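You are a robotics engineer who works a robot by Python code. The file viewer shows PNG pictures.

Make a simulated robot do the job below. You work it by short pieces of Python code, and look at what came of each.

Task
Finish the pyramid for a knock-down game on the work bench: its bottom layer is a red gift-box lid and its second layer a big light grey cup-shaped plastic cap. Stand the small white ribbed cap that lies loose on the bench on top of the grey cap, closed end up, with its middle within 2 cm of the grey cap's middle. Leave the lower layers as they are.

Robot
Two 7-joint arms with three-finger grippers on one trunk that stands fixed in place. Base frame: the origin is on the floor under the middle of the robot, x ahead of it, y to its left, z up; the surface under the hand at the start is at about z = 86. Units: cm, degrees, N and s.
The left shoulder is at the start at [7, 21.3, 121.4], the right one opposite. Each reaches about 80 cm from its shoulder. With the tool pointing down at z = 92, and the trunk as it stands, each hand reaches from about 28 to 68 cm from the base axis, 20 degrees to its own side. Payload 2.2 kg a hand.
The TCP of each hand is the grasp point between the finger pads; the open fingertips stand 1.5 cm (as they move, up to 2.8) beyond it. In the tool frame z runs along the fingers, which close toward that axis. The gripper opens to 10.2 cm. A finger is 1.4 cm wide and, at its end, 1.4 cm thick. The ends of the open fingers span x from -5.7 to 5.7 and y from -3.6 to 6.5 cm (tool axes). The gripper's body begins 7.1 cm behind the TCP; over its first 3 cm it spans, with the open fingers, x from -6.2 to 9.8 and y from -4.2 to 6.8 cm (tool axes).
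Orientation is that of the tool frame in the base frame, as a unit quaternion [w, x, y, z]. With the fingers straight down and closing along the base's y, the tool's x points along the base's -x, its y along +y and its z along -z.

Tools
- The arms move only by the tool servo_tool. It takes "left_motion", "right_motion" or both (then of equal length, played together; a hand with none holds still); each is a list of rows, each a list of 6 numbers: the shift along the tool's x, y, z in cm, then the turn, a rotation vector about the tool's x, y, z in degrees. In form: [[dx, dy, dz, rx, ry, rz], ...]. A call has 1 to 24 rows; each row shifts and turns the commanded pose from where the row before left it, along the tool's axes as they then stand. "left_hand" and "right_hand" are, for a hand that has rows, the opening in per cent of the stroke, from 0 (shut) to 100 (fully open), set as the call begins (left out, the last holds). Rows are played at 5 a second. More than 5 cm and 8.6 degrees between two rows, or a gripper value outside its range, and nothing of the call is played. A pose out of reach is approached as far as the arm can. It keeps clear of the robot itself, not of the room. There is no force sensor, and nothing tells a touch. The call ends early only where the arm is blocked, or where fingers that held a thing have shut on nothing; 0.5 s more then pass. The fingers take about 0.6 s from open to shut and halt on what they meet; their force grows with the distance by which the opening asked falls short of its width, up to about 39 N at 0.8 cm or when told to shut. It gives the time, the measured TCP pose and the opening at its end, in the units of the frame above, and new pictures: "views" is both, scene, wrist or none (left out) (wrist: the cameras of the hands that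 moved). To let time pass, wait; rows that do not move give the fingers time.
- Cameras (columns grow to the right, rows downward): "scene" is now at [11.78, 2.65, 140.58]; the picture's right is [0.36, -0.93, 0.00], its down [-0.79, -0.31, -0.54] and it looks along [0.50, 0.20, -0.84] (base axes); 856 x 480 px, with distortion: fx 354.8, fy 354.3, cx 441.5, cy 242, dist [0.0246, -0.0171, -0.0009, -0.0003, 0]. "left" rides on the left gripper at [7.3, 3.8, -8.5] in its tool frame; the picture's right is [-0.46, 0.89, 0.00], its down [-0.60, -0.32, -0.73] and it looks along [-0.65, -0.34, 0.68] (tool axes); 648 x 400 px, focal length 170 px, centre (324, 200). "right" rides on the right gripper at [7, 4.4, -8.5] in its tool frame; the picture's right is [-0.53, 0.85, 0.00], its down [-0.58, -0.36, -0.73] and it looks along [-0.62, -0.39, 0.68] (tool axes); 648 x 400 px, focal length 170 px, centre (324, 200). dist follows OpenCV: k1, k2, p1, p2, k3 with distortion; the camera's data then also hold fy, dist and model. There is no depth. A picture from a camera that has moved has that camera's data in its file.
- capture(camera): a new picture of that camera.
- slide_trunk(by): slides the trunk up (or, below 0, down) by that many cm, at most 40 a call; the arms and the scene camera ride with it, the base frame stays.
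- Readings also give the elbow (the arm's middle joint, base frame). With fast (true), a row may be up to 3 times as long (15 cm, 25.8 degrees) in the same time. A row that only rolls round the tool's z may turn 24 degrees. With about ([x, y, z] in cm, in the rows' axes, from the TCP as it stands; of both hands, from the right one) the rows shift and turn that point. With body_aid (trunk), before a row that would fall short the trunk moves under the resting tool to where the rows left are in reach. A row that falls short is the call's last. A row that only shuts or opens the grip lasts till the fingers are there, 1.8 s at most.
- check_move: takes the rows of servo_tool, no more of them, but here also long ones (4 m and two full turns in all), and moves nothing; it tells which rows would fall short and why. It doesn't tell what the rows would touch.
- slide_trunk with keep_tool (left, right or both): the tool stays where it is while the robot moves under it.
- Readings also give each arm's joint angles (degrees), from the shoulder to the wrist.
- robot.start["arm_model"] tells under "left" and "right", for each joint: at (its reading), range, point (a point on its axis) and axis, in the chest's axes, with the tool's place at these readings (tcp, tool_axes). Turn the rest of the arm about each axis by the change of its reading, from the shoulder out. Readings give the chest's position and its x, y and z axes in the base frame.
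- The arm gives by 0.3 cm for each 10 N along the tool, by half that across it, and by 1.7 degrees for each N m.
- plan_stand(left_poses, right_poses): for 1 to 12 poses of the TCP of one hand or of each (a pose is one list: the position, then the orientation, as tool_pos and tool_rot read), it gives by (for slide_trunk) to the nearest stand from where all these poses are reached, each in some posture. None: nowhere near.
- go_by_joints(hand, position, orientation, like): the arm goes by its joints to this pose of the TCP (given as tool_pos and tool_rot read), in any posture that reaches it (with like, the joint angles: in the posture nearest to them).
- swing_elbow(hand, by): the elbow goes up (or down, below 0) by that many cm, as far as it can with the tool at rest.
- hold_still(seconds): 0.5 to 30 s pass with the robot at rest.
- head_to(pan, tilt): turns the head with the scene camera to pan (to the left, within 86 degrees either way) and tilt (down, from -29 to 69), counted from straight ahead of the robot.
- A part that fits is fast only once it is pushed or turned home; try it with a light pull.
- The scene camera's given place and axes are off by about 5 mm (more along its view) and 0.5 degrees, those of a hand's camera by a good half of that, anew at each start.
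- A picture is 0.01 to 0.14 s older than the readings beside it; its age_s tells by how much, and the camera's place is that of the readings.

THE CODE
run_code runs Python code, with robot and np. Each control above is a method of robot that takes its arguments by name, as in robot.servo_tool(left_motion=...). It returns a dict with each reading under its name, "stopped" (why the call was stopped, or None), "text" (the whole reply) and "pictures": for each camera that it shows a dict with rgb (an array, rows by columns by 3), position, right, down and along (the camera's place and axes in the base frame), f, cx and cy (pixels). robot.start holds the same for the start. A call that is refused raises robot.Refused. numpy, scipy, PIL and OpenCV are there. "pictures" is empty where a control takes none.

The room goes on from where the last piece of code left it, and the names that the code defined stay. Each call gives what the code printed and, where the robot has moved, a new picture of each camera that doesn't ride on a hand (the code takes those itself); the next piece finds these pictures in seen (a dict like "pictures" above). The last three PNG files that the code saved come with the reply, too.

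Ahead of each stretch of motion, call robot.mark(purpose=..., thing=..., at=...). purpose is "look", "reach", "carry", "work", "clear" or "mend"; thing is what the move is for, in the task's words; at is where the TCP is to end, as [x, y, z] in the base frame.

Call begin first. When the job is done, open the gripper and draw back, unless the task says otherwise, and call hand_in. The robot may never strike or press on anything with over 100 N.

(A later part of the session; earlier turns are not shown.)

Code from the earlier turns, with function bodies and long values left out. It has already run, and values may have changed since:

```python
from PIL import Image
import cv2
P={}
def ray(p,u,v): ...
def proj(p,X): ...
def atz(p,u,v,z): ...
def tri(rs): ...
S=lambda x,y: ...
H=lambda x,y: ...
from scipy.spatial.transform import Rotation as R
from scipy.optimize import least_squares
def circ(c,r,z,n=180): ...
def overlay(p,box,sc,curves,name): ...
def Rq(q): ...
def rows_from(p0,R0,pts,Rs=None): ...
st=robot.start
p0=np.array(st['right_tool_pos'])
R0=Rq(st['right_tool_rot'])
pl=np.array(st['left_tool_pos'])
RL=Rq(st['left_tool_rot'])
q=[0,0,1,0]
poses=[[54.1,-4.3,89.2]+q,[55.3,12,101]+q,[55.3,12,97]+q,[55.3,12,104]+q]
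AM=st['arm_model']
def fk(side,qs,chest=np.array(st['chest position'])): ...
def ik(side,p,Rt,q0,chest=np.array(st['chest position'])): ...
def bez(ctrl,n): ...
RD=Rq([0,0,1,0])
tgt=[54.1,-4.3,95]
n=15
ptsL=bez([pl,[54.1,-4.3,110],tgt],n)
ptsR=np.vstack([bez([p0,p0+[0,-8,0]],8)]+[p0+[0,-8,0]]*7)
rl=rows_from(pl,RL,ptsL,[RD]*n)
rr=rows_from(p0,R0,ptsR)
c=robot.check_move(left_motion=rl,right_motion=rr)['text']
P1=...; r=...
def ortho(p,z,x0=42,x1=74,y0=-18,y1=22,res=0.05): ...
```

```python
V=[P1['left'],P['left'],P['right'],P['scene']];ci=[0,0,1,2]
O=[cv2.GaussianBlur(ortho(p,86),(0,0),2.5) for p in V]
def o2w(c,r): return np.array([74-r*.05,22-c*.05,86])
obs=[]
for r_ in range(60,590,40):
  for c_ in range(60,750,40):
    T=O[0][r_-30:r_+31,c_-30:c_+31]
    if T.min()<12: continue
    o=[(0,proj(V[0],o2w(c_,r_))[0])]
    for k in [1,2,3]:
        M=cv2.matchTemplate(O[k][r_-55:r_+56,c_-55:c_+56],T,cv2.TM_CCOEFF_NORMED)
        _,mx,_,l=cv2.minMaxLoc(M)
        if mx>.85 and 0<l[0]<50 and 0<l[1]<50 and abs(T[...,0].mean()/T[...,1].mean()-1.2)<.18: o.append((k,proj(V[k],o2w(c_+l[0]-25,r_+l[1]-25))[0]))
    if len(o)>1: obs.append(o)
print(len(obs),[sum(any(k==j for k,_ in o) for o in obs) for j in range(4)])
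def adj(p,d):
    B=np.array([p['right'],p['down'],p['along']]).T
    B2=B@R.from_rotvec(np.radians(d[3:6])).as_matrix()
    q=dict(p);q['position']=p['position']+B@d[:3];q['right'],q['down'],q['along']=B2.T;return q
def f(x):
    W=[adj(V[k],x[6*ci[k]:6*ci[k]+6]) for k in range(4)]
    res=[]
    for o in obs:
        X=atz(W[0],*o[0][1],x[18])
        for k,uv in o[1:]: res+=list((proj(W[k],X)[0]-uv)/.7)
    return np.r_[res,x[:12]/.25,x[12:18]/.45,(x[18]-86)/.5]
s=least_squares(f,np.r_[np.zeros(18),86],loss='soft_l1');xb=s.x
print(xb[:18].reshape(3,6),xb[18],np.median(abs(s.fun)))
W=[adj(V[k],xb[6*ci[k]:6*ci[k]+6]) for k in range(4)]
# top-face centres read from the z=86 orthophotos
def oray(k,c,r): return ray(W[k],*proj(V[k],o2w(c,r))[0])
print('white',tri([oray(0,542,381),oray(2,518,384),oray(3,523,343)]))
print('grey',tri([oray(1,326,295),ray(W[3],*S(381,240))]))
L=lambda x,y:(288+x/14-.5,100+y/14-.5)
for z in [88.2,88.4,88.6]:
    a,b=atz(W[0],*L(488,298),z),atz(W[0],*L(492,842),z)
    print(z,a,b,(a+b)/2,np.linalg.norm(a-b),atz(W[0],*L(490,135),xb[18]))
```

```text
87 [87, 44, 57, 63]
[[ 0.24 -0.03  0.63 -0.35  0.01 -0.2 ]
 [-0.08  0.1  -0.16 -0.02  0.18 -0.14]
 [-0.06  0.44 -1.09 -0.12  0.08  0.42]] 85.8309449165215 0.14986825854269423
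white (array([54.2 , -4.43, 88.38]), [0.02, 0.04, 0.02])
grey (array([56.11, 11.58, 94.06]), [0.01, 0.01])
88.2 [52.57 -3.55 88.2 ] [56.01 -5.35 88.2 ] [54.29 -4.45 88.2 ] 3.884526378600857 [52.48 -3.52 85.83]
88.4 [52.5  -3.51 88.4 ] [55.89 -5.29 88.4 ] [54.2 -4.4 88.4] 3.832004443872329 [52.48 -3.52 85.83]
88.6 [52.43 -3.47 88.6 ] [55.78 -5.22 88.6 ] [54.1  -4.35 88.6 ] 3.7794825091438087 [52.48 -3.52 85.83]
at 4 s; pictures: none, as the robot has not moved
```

```python
cur=np.array(r['left_tool_pos'])
tgt=[54.15,-4.38,89.2]
robot.mark(purpose='reach',thing='small white ribbed cap',at=tgt)
r=robot.servo_tool(left_motion=rows_from(cur,RD,bez([cur,tgt],5)))
print(r['left_tool_pos'],r['stopped'])
if r['stopped'] is None:
    r=robot.servo_tool(left_motion=[[0]*6],left_hand=32,views='both')
    print(r['text']);P2=r['pictures'];grasp=np.array(r['left_tool_pos'])
    Image.fromarray(P2['left']['rgb']).resize((1296,800),Image.BICUBIC).save('l.png')
    Image.fromarray(P2['scene']['rgb']).crop((430,100,670,260)).resize((1200,800),Image.BICUBIC).save('s.png')
```

```text
[54.18, -4.37, 89.28] None
t: 7.0
left_tool_pos: [54.21, -4.44, 89.31]
left_tool_rot: [-0.001, 0.0, 1.0, 0.0]
left_width: 3.42
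left_joint angles: [80.0, -3.5, -95.7, 51.4, 85.3, -79.8, 55.8]
left_elbow: [36.35, 16.65, 115.87]
right_tool_pos: [53.44, -24.62, 111.3]
right_tool_rot: [0.0, 0.001, 1.0, 0.0]
right_width: 9.94
right_joint angles: [98.4, 42.5, -81.6, 81.0, -86.0, 104.8, -140.4]
right_elbow: [30.82, -39.81, 125.14]
left joints allow a turn about the tool's z of: [220.0, -110.0]
trunk travel left (down, up): [-75.1, 18.9]
chest position: [0.01, 0.11, 121.23]
chest axes: [[1.0, 0.0, 0.0], [0.0, 1.0, 0.0001], [0.0, -0.0001, 1.0]]
head pan, tilt: [21.3, 57.5]
at 7 s; pictures: scene, l.png, s.png
```

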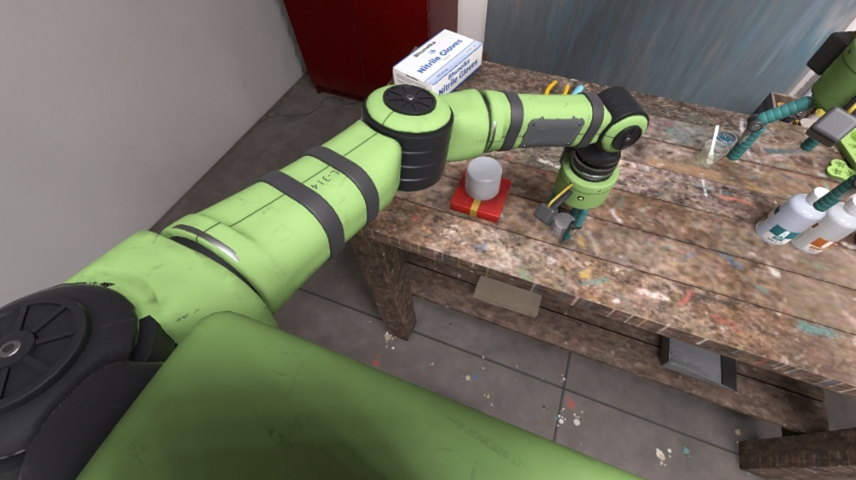

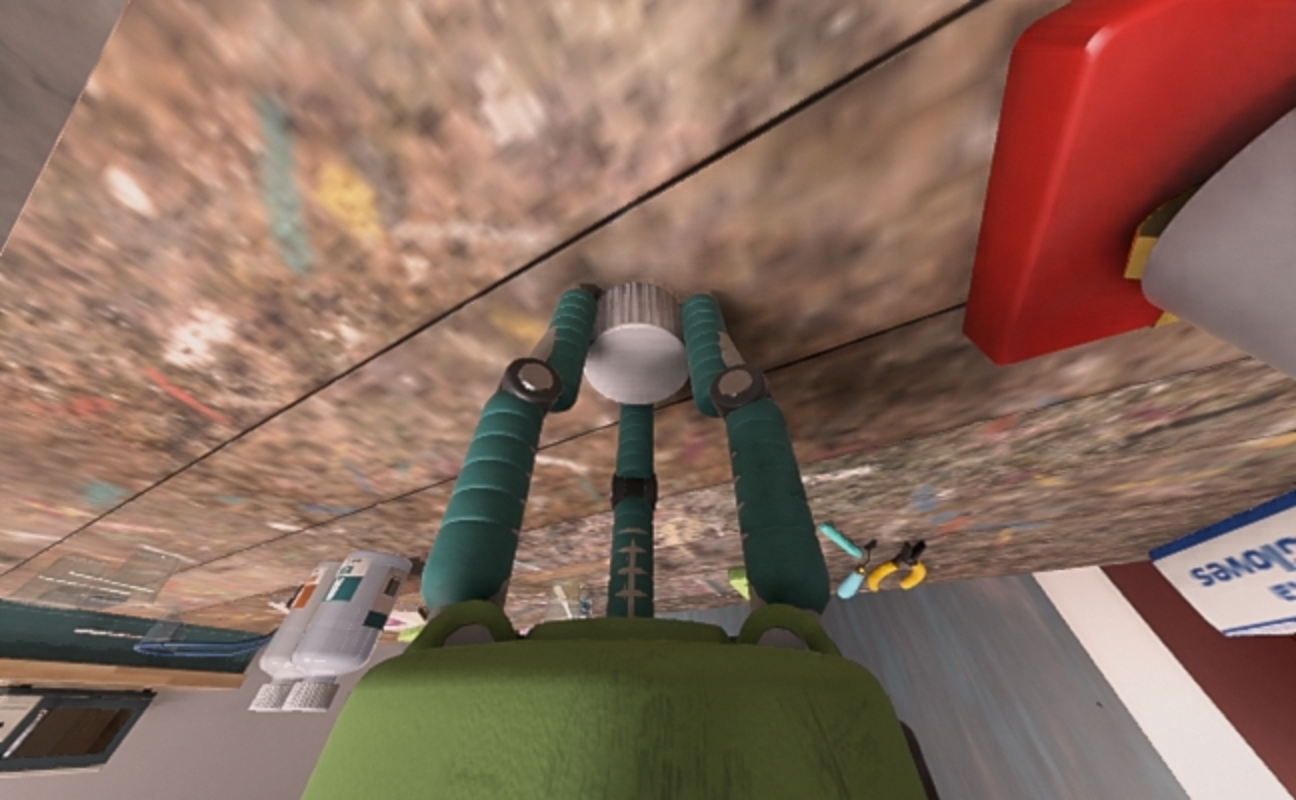

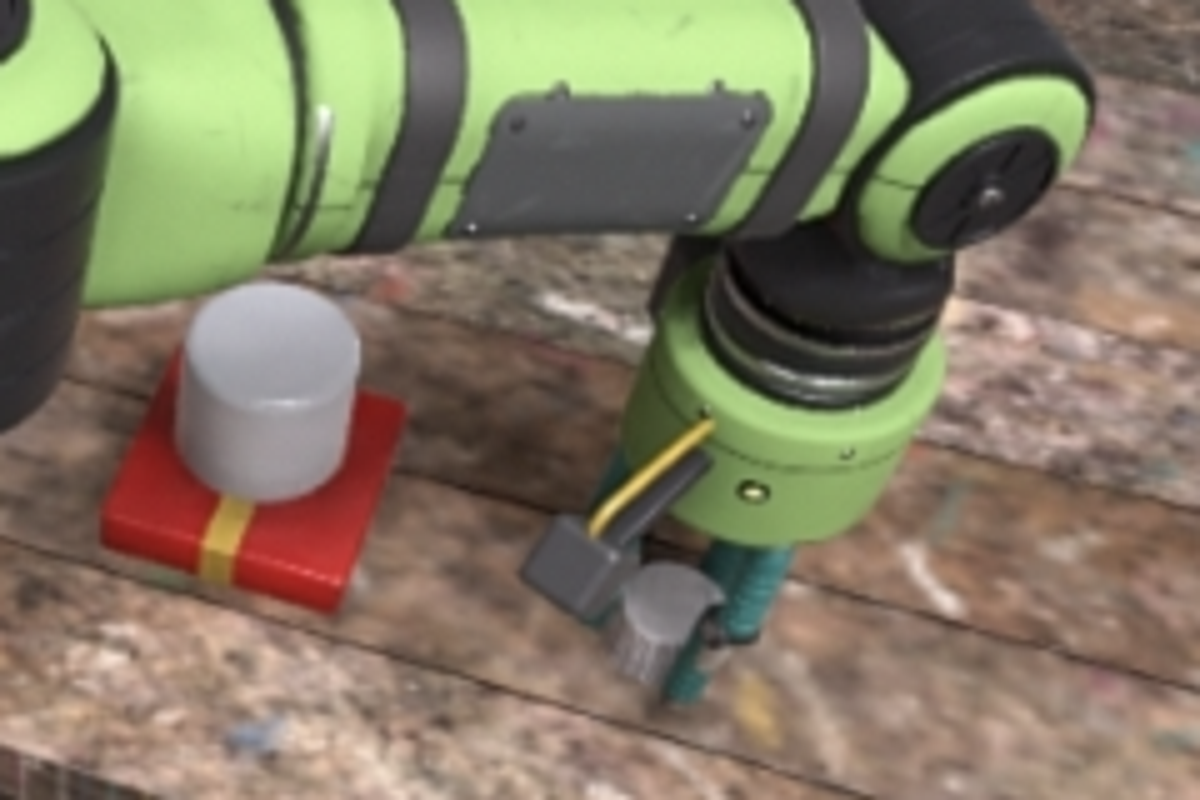

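```python
cur=np.array(r['left_tool_pos'])
tgt=[56.05,11.6,100.0]
pts=bez([cur,[54.2,-4.4,103],[55.7,7,104.5],tgt],12);print(pts)
robot.mark(purpose='carry',thing='small white ribbed cap',at=tgt)
r=robot.servo_tool(left_motion=rows_from(cur,RD,pts),views='both')
print(r['text']);P3=r['pictures']
P3['left']=robot.capture(camera='left')['pictures']['left']
Image.fromarray(P3['left']['rgb']).crop((230,50,410,230)).resize((1080,1080),Image.BICUBIC).save('l.png')
Image.fromarray(P3['scene']['rgb']).crop((380,80,620,240)).resize((1200,800),Image.BICUBIC).save('s.png')
```

```text
[[ 54.21  -4.43  89.8 ]
 [ 54.22  -4.36  91.16]
 [ 54.25  -4.08  93.2 ]
 [ 54.34  -3.38  95.67]
 [ 54.51  -2.02  98.25]
 [ 54.78   0.12 100.46]
 [ 55.11   2.86 101.85]
 [ 55.45   5.72 102.27]
 [ 55.73   8.25 101.91]
 [ 55.92  10.13 101.11]
 [ 56.02  11.24 100.33]
 [ 56.05  11.6  100.  ]]
t: 9.8
left_tool_pos: [55.85, 11.65, 99.98]
left_tool_rot: [-0.001, 0.0, 1.0, -0.001]
left_width: 3.42
left_joint angles: [91.1, 24.1, -91.5, 73.8, 91.3, -89.2, 49.6]
left_elbow: [35.62, 30.9, 121.58]
right_tool_pos: [53.47, -24.59, 111.34]
right_tool_rot: [0.0, 0.001, 1.0, 0.0]
right_width: 9.94
right_joint angles: [98.6, 42.3, -81.6, 80.7, -85.9, 105.0, -140.5]
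right_elbow: [31.08, -39.38, 125.25]
left joints allow a turn about the tool's z of: [220.0, -120.0]
trunk travel left (down, up): [-75.1, 18.9]
chest position: [0.07, -0.06, 121.14]
chest axes: [[1.0, 0.0, -0.0001], [0.0, 1.0, -0.0002], [0.0001, 0.0002, 1.0]]
head pan, tilt: [21.3, 57.5]
at 10 s; pictures: scene, l.png, s.png
```

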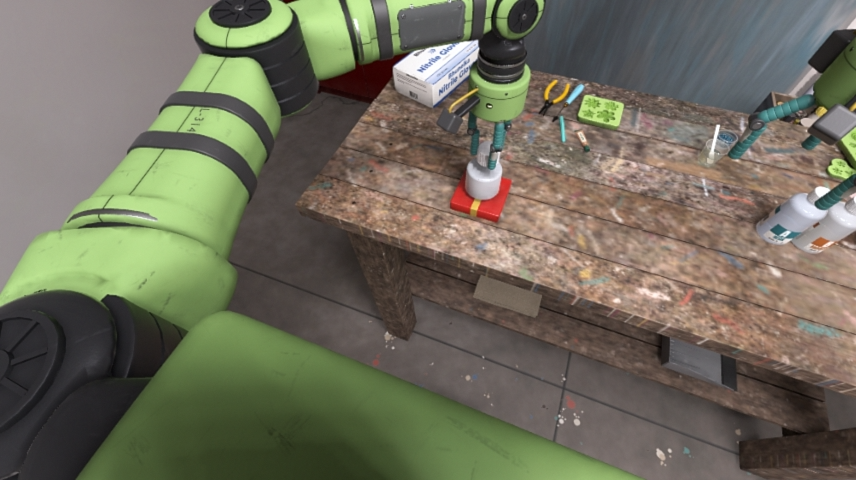

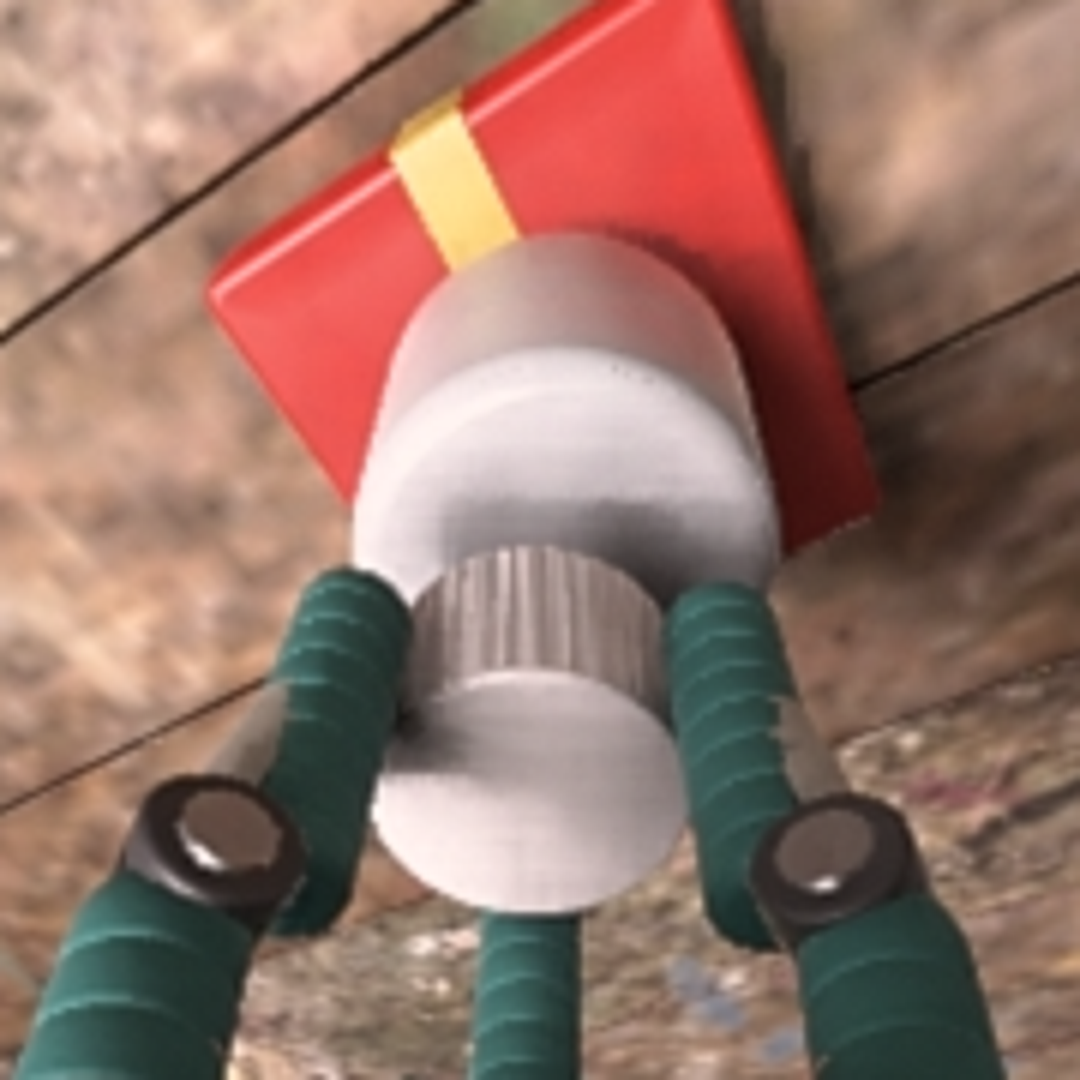

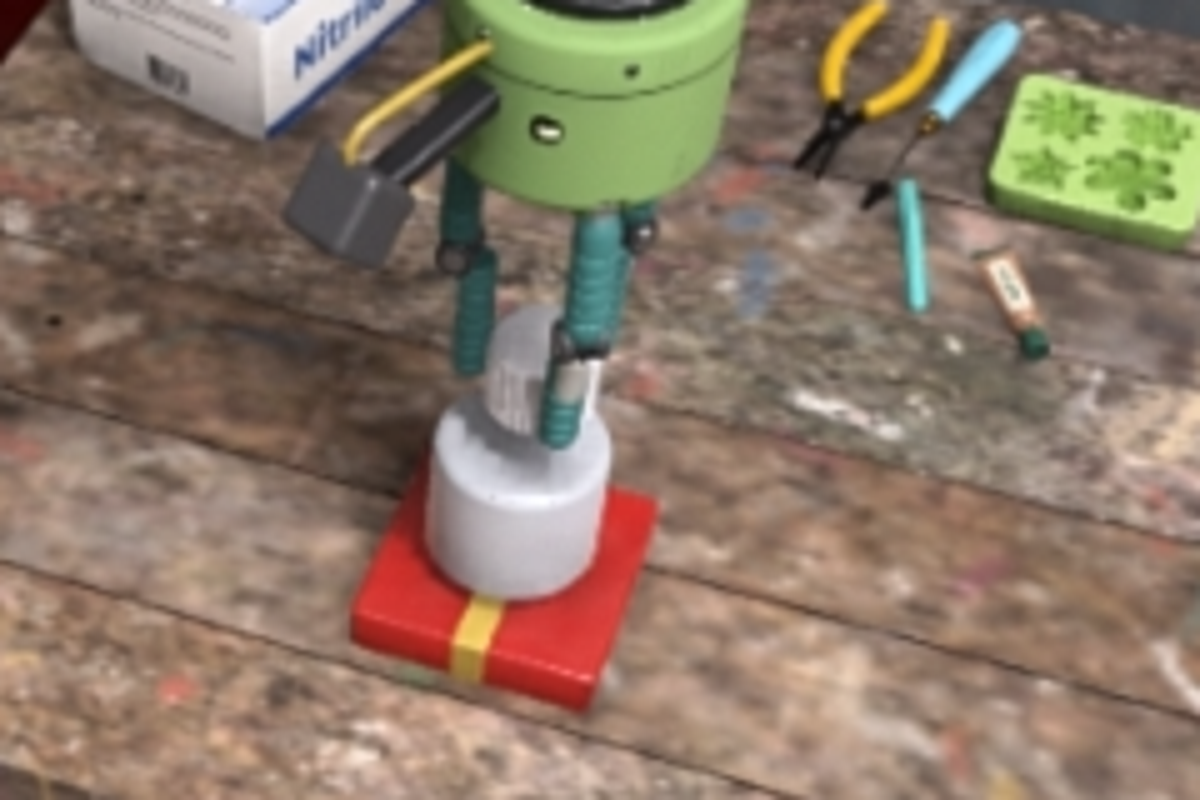

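```python
W3=adj(P3['left'],xb[:6]);W2=adj(P2['left'],xb[:6])
cur=np.array(r['left_tool_pos'])
g=[56.11,11.58];zt=94.06
wc=np.array([54.2,-4.41,0])+cur-grasp
cs=[circ(g,3.05,zt,90),circ(g,3.25,89.3,90)]
overlay(W3,(230,50,410,230),6,cs+[circ(wc,1.91,88.4+wc[2],50),circ(wc,1.91,85.83+wc[2],50)],'l.png')
overlay(W[0],(448,0,648,170),6,cs,'a.png')
overlay(W[1],(230,110,310,190),10,cs,'b1.png')
overlay(W[3],(444,145,524,225),10,cs,'b2.png')
import os
Image.fromarray(np.hstack([np.array(Image.open('b1.png')),np.array(Image.open('b2.png'))])).save('b.png');os.remove('b1.png');os.remove('b2.png')
```

```text
at 10 s; pictures: l.png, a.png, b.png
```

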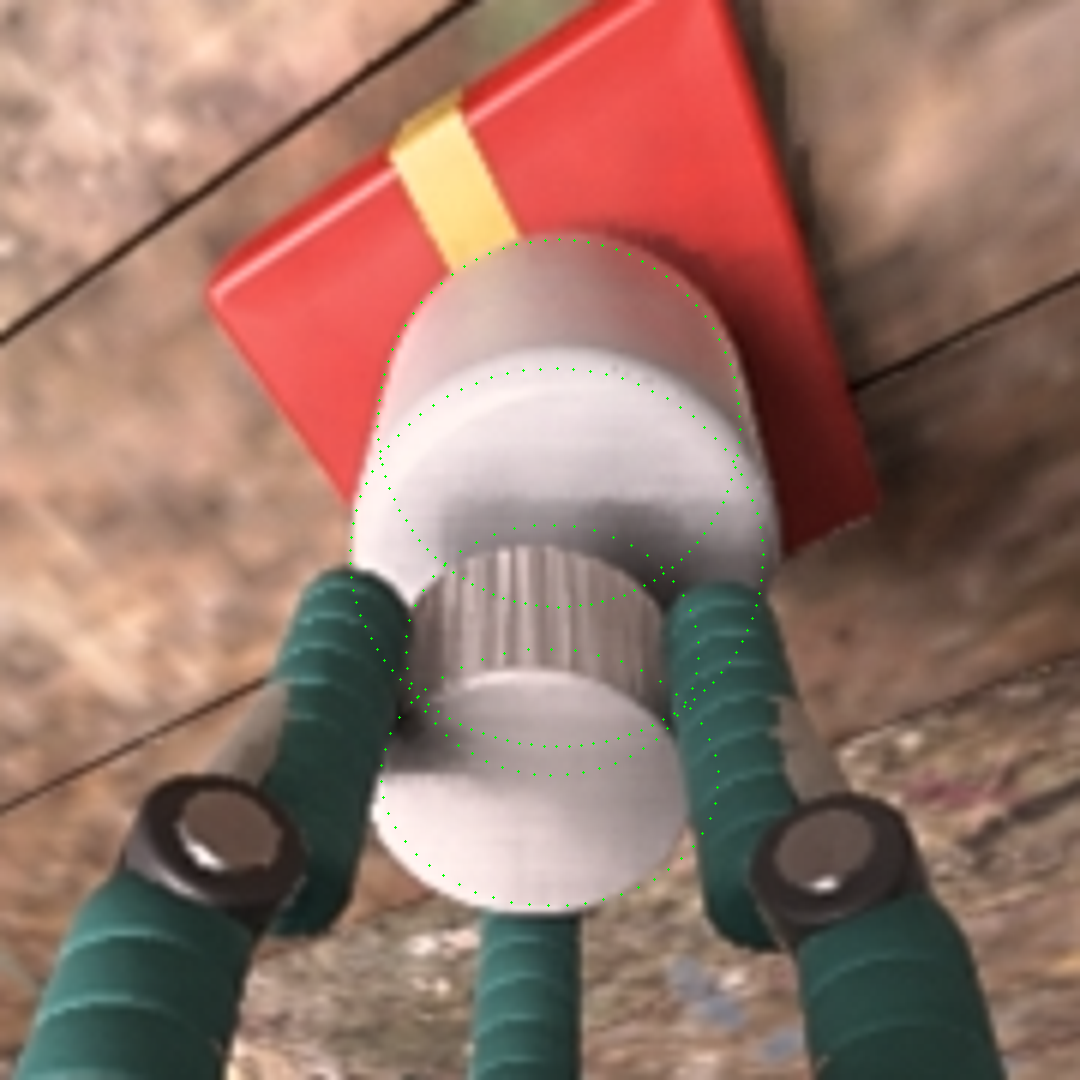

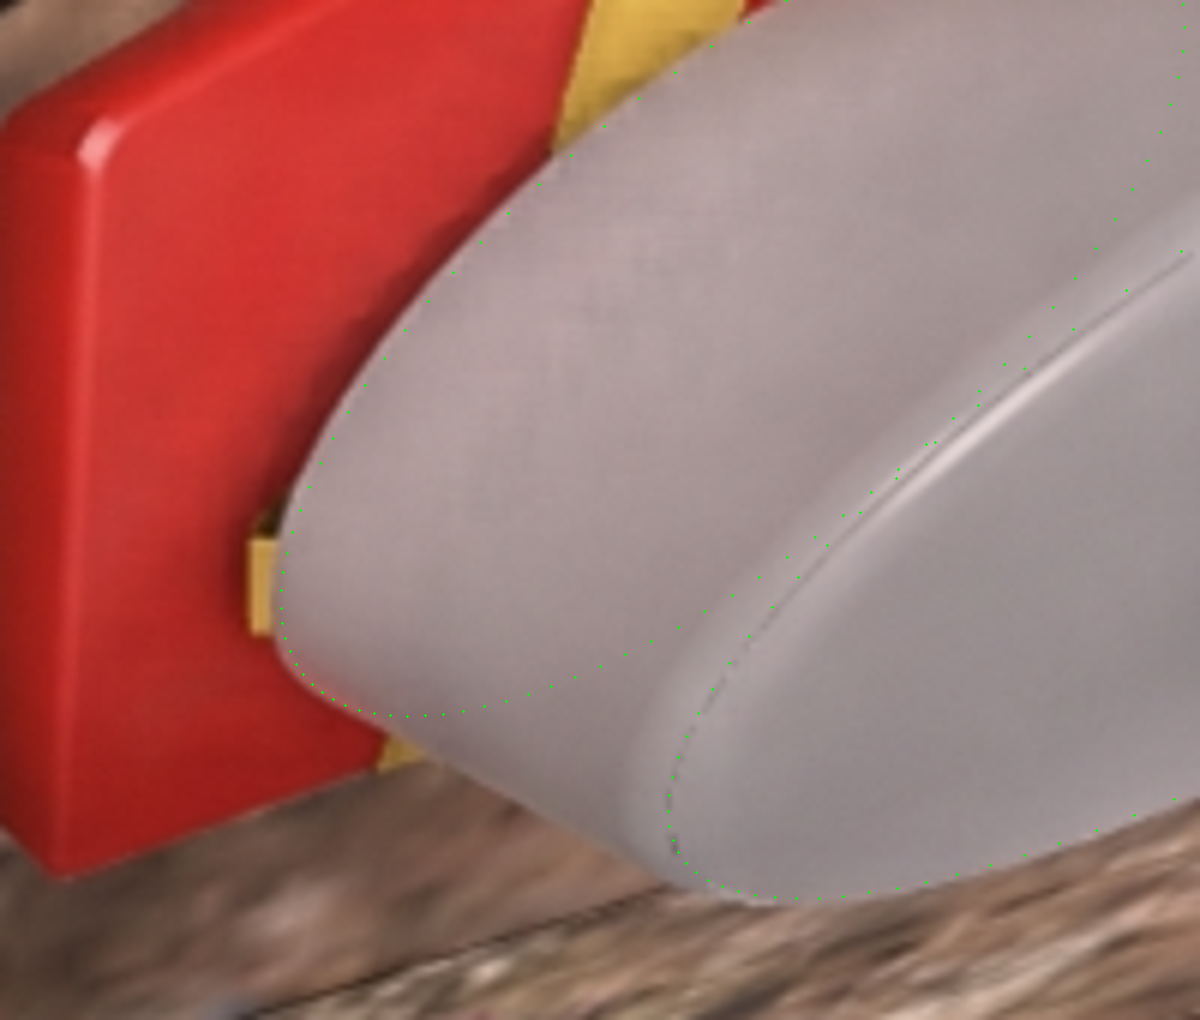

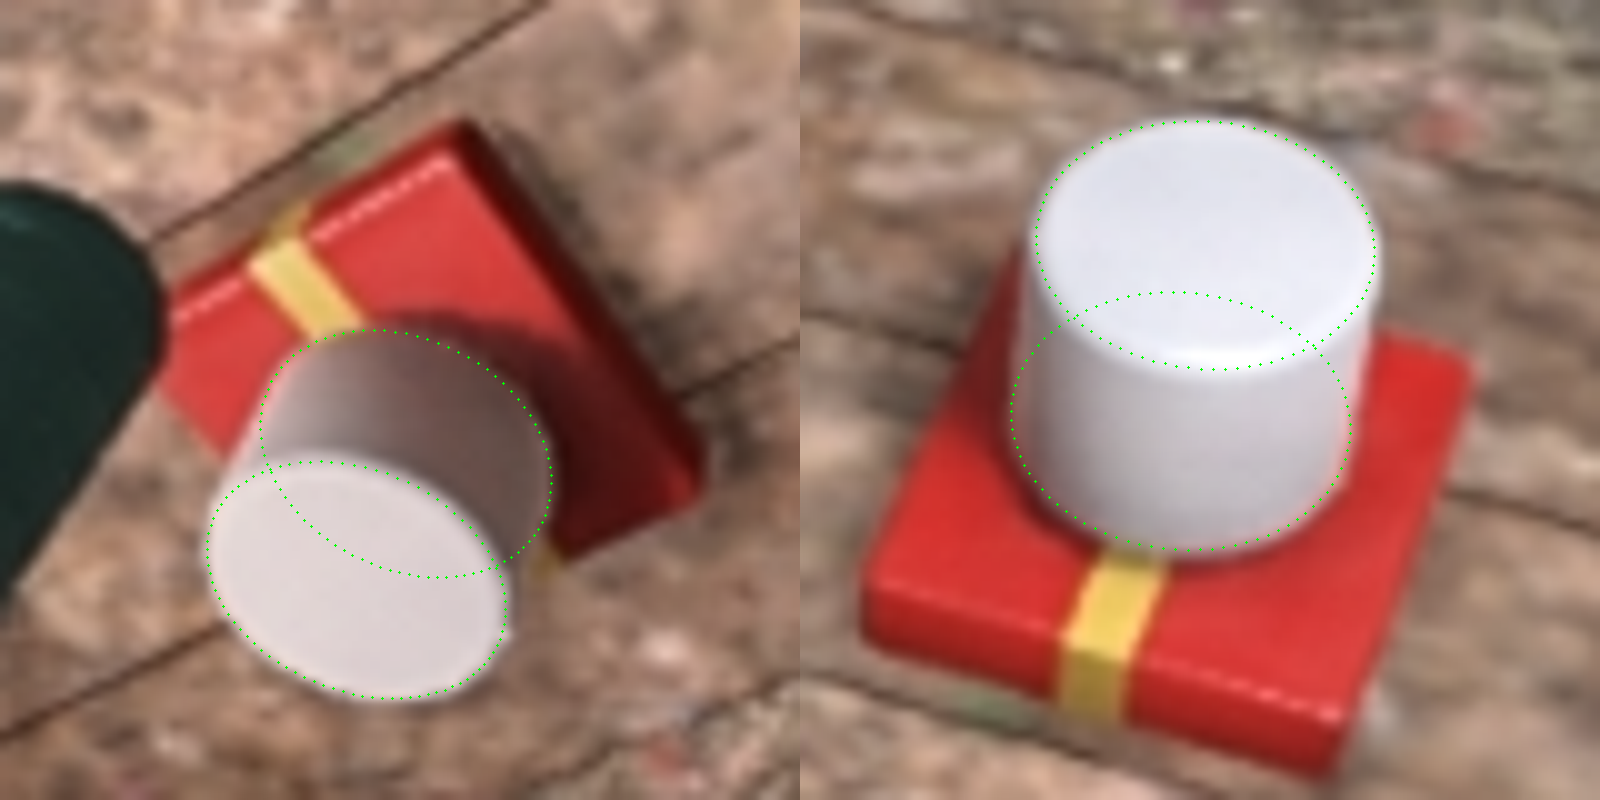

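```python
L3=lambda x,y:(230+x/6-.5,50+y/6-.5)
dz=cur[2]-grasp[2]
for z in [88.0,88.2,88.4]:
    a,b=atz(W3,*L3(535,668),z+dz),atz(W3,*L3(533,912),z+dz)
    print(z,(a+b)/2,np.linalg.norm(a-b),a,atz(W3,*L3(535,544),z-2.55+dz))
A=np.array(Image.fromarray(P2['left']['rgb']).crop((275,125,365,215)).resize((720,720),Image.BICUBIC))
B=np.array(Image.fromarray(P3['left']['rgb']).crop((275,125,365,215)).resize((720,720),Image.BICUBIC))
Image.fromarray(np.hstack([A,B])).save('a.png')
# grey rim (mould line on the rounded edge) in the two close views
e1=[(670,810),(680,757),(705,700),(745,645),(800,577),(870,508),(950,435),(1040,362),(1120,303),(1190,255),(675,855)]
e1=[(448+x/6-.5,y/6-.5) for x,y in e1]
e3=[L3(*p) for p in [(490,376),(521,366),(613,368),(650,380)]]
def fg(x):
    res=[np.linalg.norm(atz(W[0],*e,x[2])[:2]-x[:2])-x[3] for e in e1]+[np.linalg.norm(atz(W3,*e,x[2])[:2]-x[:2])-x[3] for e in e3]
    o,d=oray(1,326,295);res+=list(np.cross(x[:3]-o,d))
    return res
sg=least_squares(fg,[56.1,11.6,94.06,3.05]);print(sg.x,sg.fun)
```

```text
88.0 [56.21 11.25 98.67] 3.8811445179273676 [54.52 12.2  98.67] [54.44 12.18 96.12]
88.2 [56.06 11.34 98.87] 3.797160078326051 [54.4  12.27 98.87] [54.35 12.23 96.32]
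88.4 [55.9  11.43 99.07] 3.7131756387247283 [54.28 12.34 99.07] [54.26 12.29 96.52]
[56.13 11.62 94.12  3.13] [-0.02  0.    0.03  0.02  0.03  0.    0.   -0.01 -0.03 -0.04 -0.   -0.03
  0.    0.02  0.02 -0.    0.03 -0.02]
at 10 s; pictures: a.png
```

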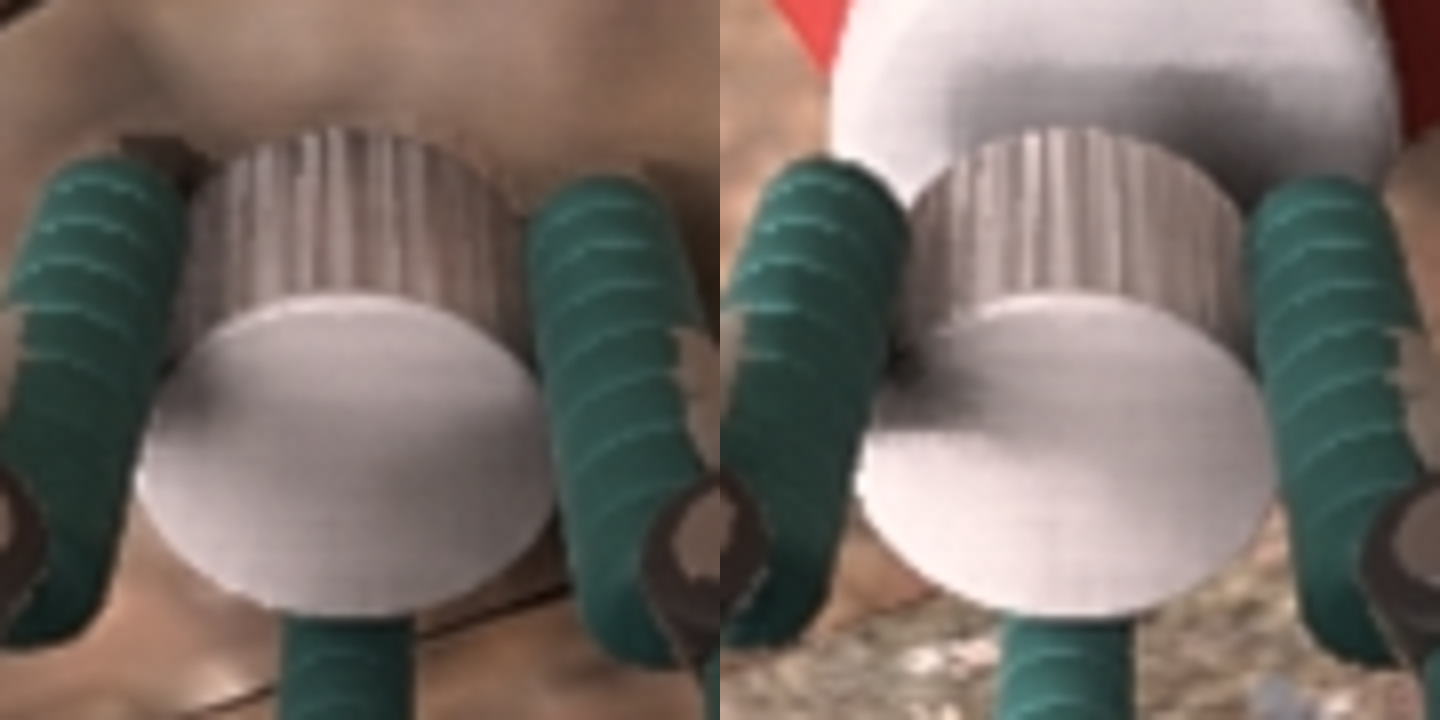

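```python
tgt=[float(v) for v in cur+[0.08,0.2,-2.25]]
robot.mark(purpose='carry',thing='small white ribbed cap',at=tgt)
r=robot.servo_tool(left_motion=rows_from(cur,RD,bez([cur,tgt],5)),views='both')
print(r['left_tool_pos'],r['left_tool_rot'],r['left_width'],r['stopped']);P4=r['pictures']
P4['left']=robot.capture(camera='left')['pictures']['left']
W4=adj(P4['left'],xb[:6])
cs=[circ(sg.x,sg.x[3],sg.x[2],60),circ(sg.x,3.28,89.3,60)]
overlay(W4,(230,50,410,230),6,cs,'l.png')
Image.fromarray(P4['scene']['rgb']).crop((434,125,534,225)).resize((1000,1000),Image.BICUBIC).save('s.png')
pr=robot.capture(camera='right')['pictures']['right'];print(proj(pr,[56.1,11.6,94.2]))
```

```text
[56.1, 11.81, 97.73] [-0.001, 0.0, 1.0, 0.0] 3.42 None
[[ 835.49 -193.72]]
at 11 s; pictures: scene, l.png, s.png
```

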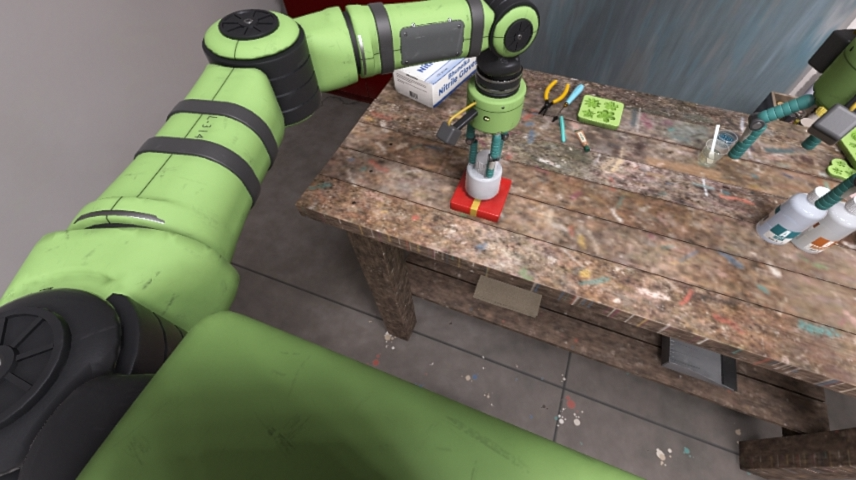

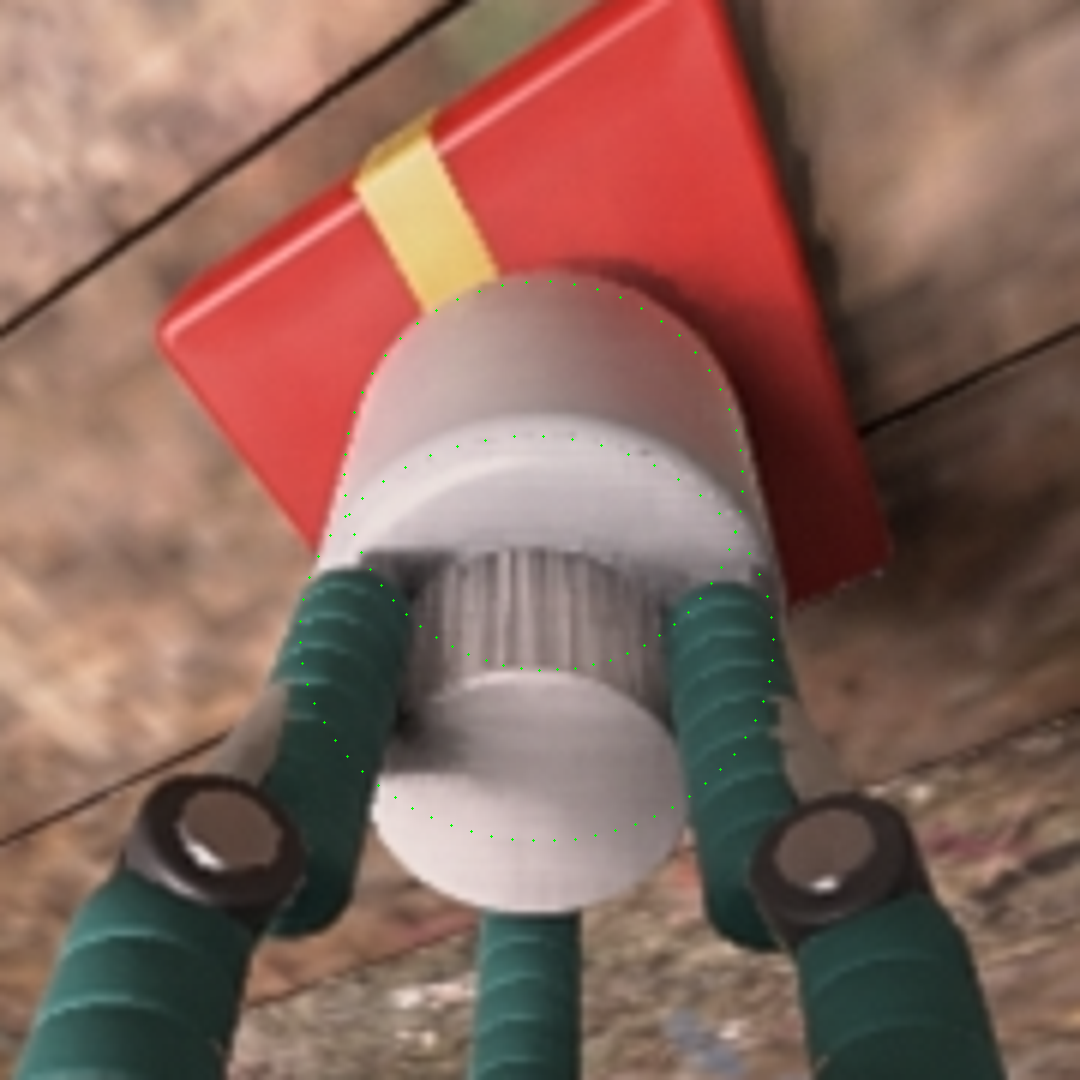

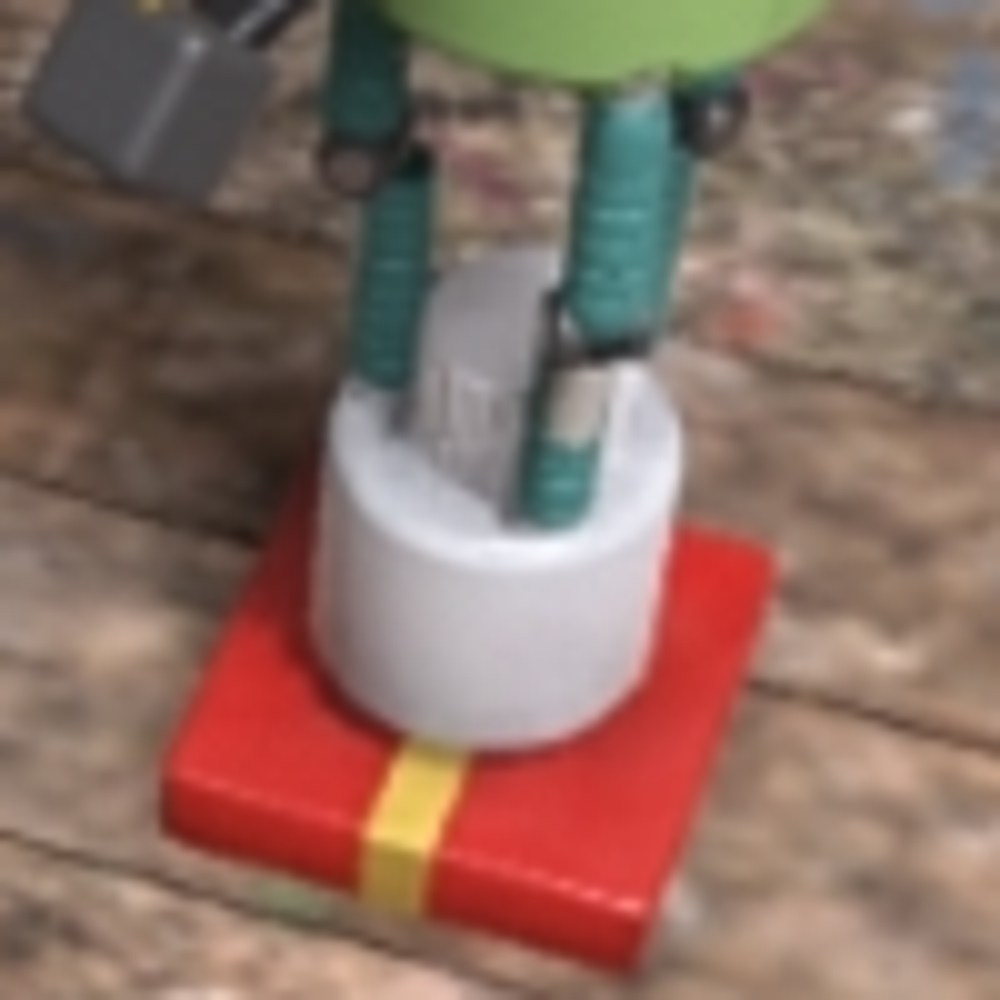

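```python
cur=np.array(r['left_tool_pos'])
tgt=[54.5,15.0,111.0]
robot.mark(purpose='clear',thing='small white ribbed cap',at=tgt)
r=robot.servo_tool(left_motion=[[0]*6]+rows_from(cur,RD,bez([cur,cur+[0,0,7],cur+[0,0,10],tgt],7)),left_hand=70,views='both')
print(r['left_tool_pos'],r['left_width'],r['stopped']);P5=r['pictures']
P5['left']=robot.capture(camera='left')['pictures']['left']
Image.fromarray(P5['left']['rgb']).crop((250,90,370,210)).resize((960,960),Image.BICUBIC).save('l.png')
box=(434,135,534,235)
Image.fromarray(np.hstack([np.array(Image.fromarray(p['scene']['rgb']).crop(box).resize((800,800),Image.BICUBIC)) for p in (P,P5)])).save('s.png')
```

```text
[54.45, 15.1, 111.05] 6.95 None
at 13 s; pictures: scene, l.png, s.png
```

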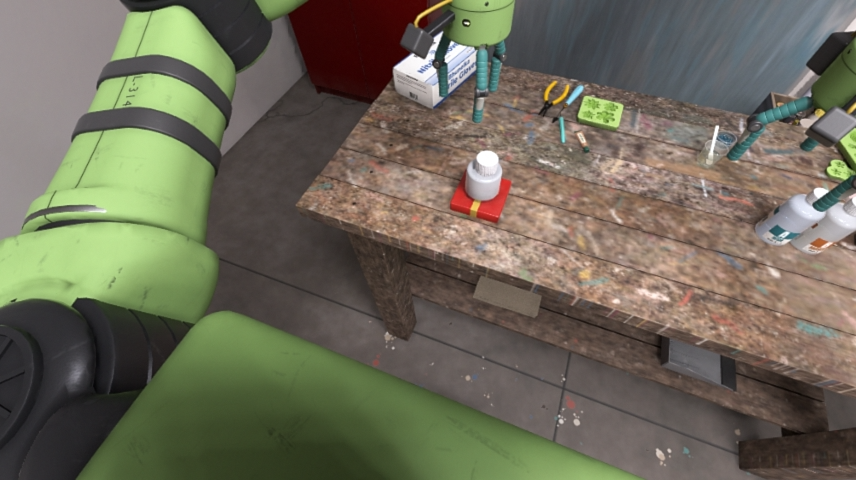

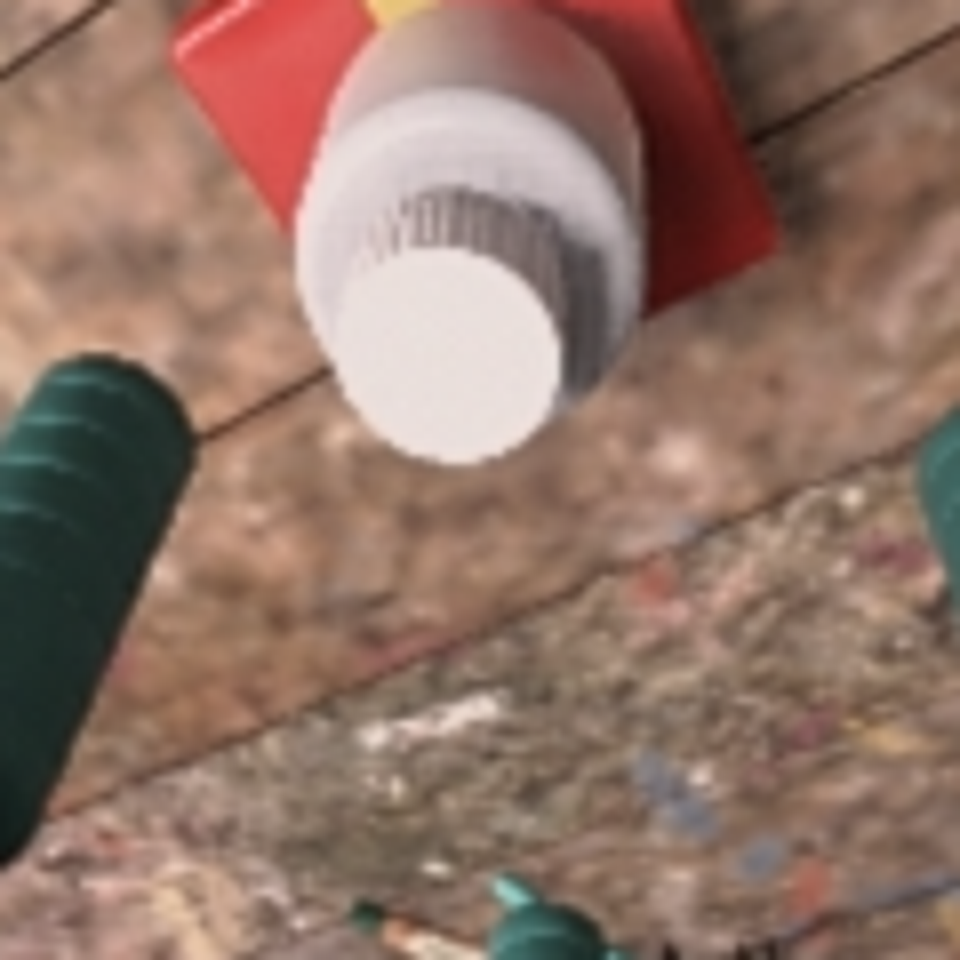

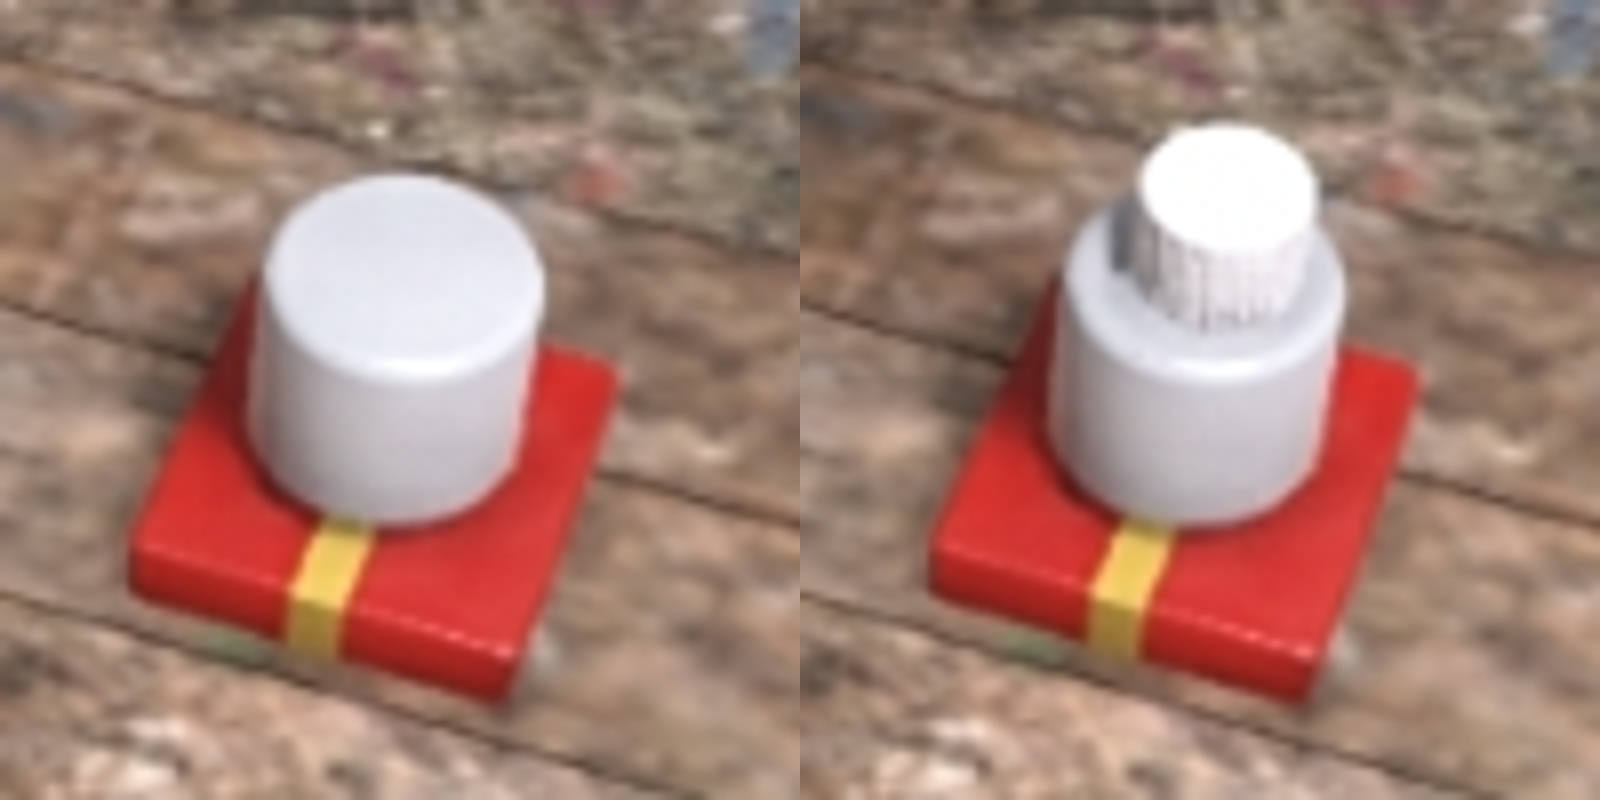

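```python
X,e=tri([ray(adj(P5['left'],xb[:6]),250+449/8-.5,90+356/8-.5),ray(adj(P5['scene'],xb[12:18]),434+428/8-.5,135+188/8-.5)])
print(X,e,np.linalg.norm(X[:2]-sg.x[:2]))
```

```text
[56.14 11.4  96.72] [0.06, 0.06] 0.2224361221864915
at 13 s; pictures: none, as the robot has not moved
```

Request:
hand_in()

```text
Handed in.
```

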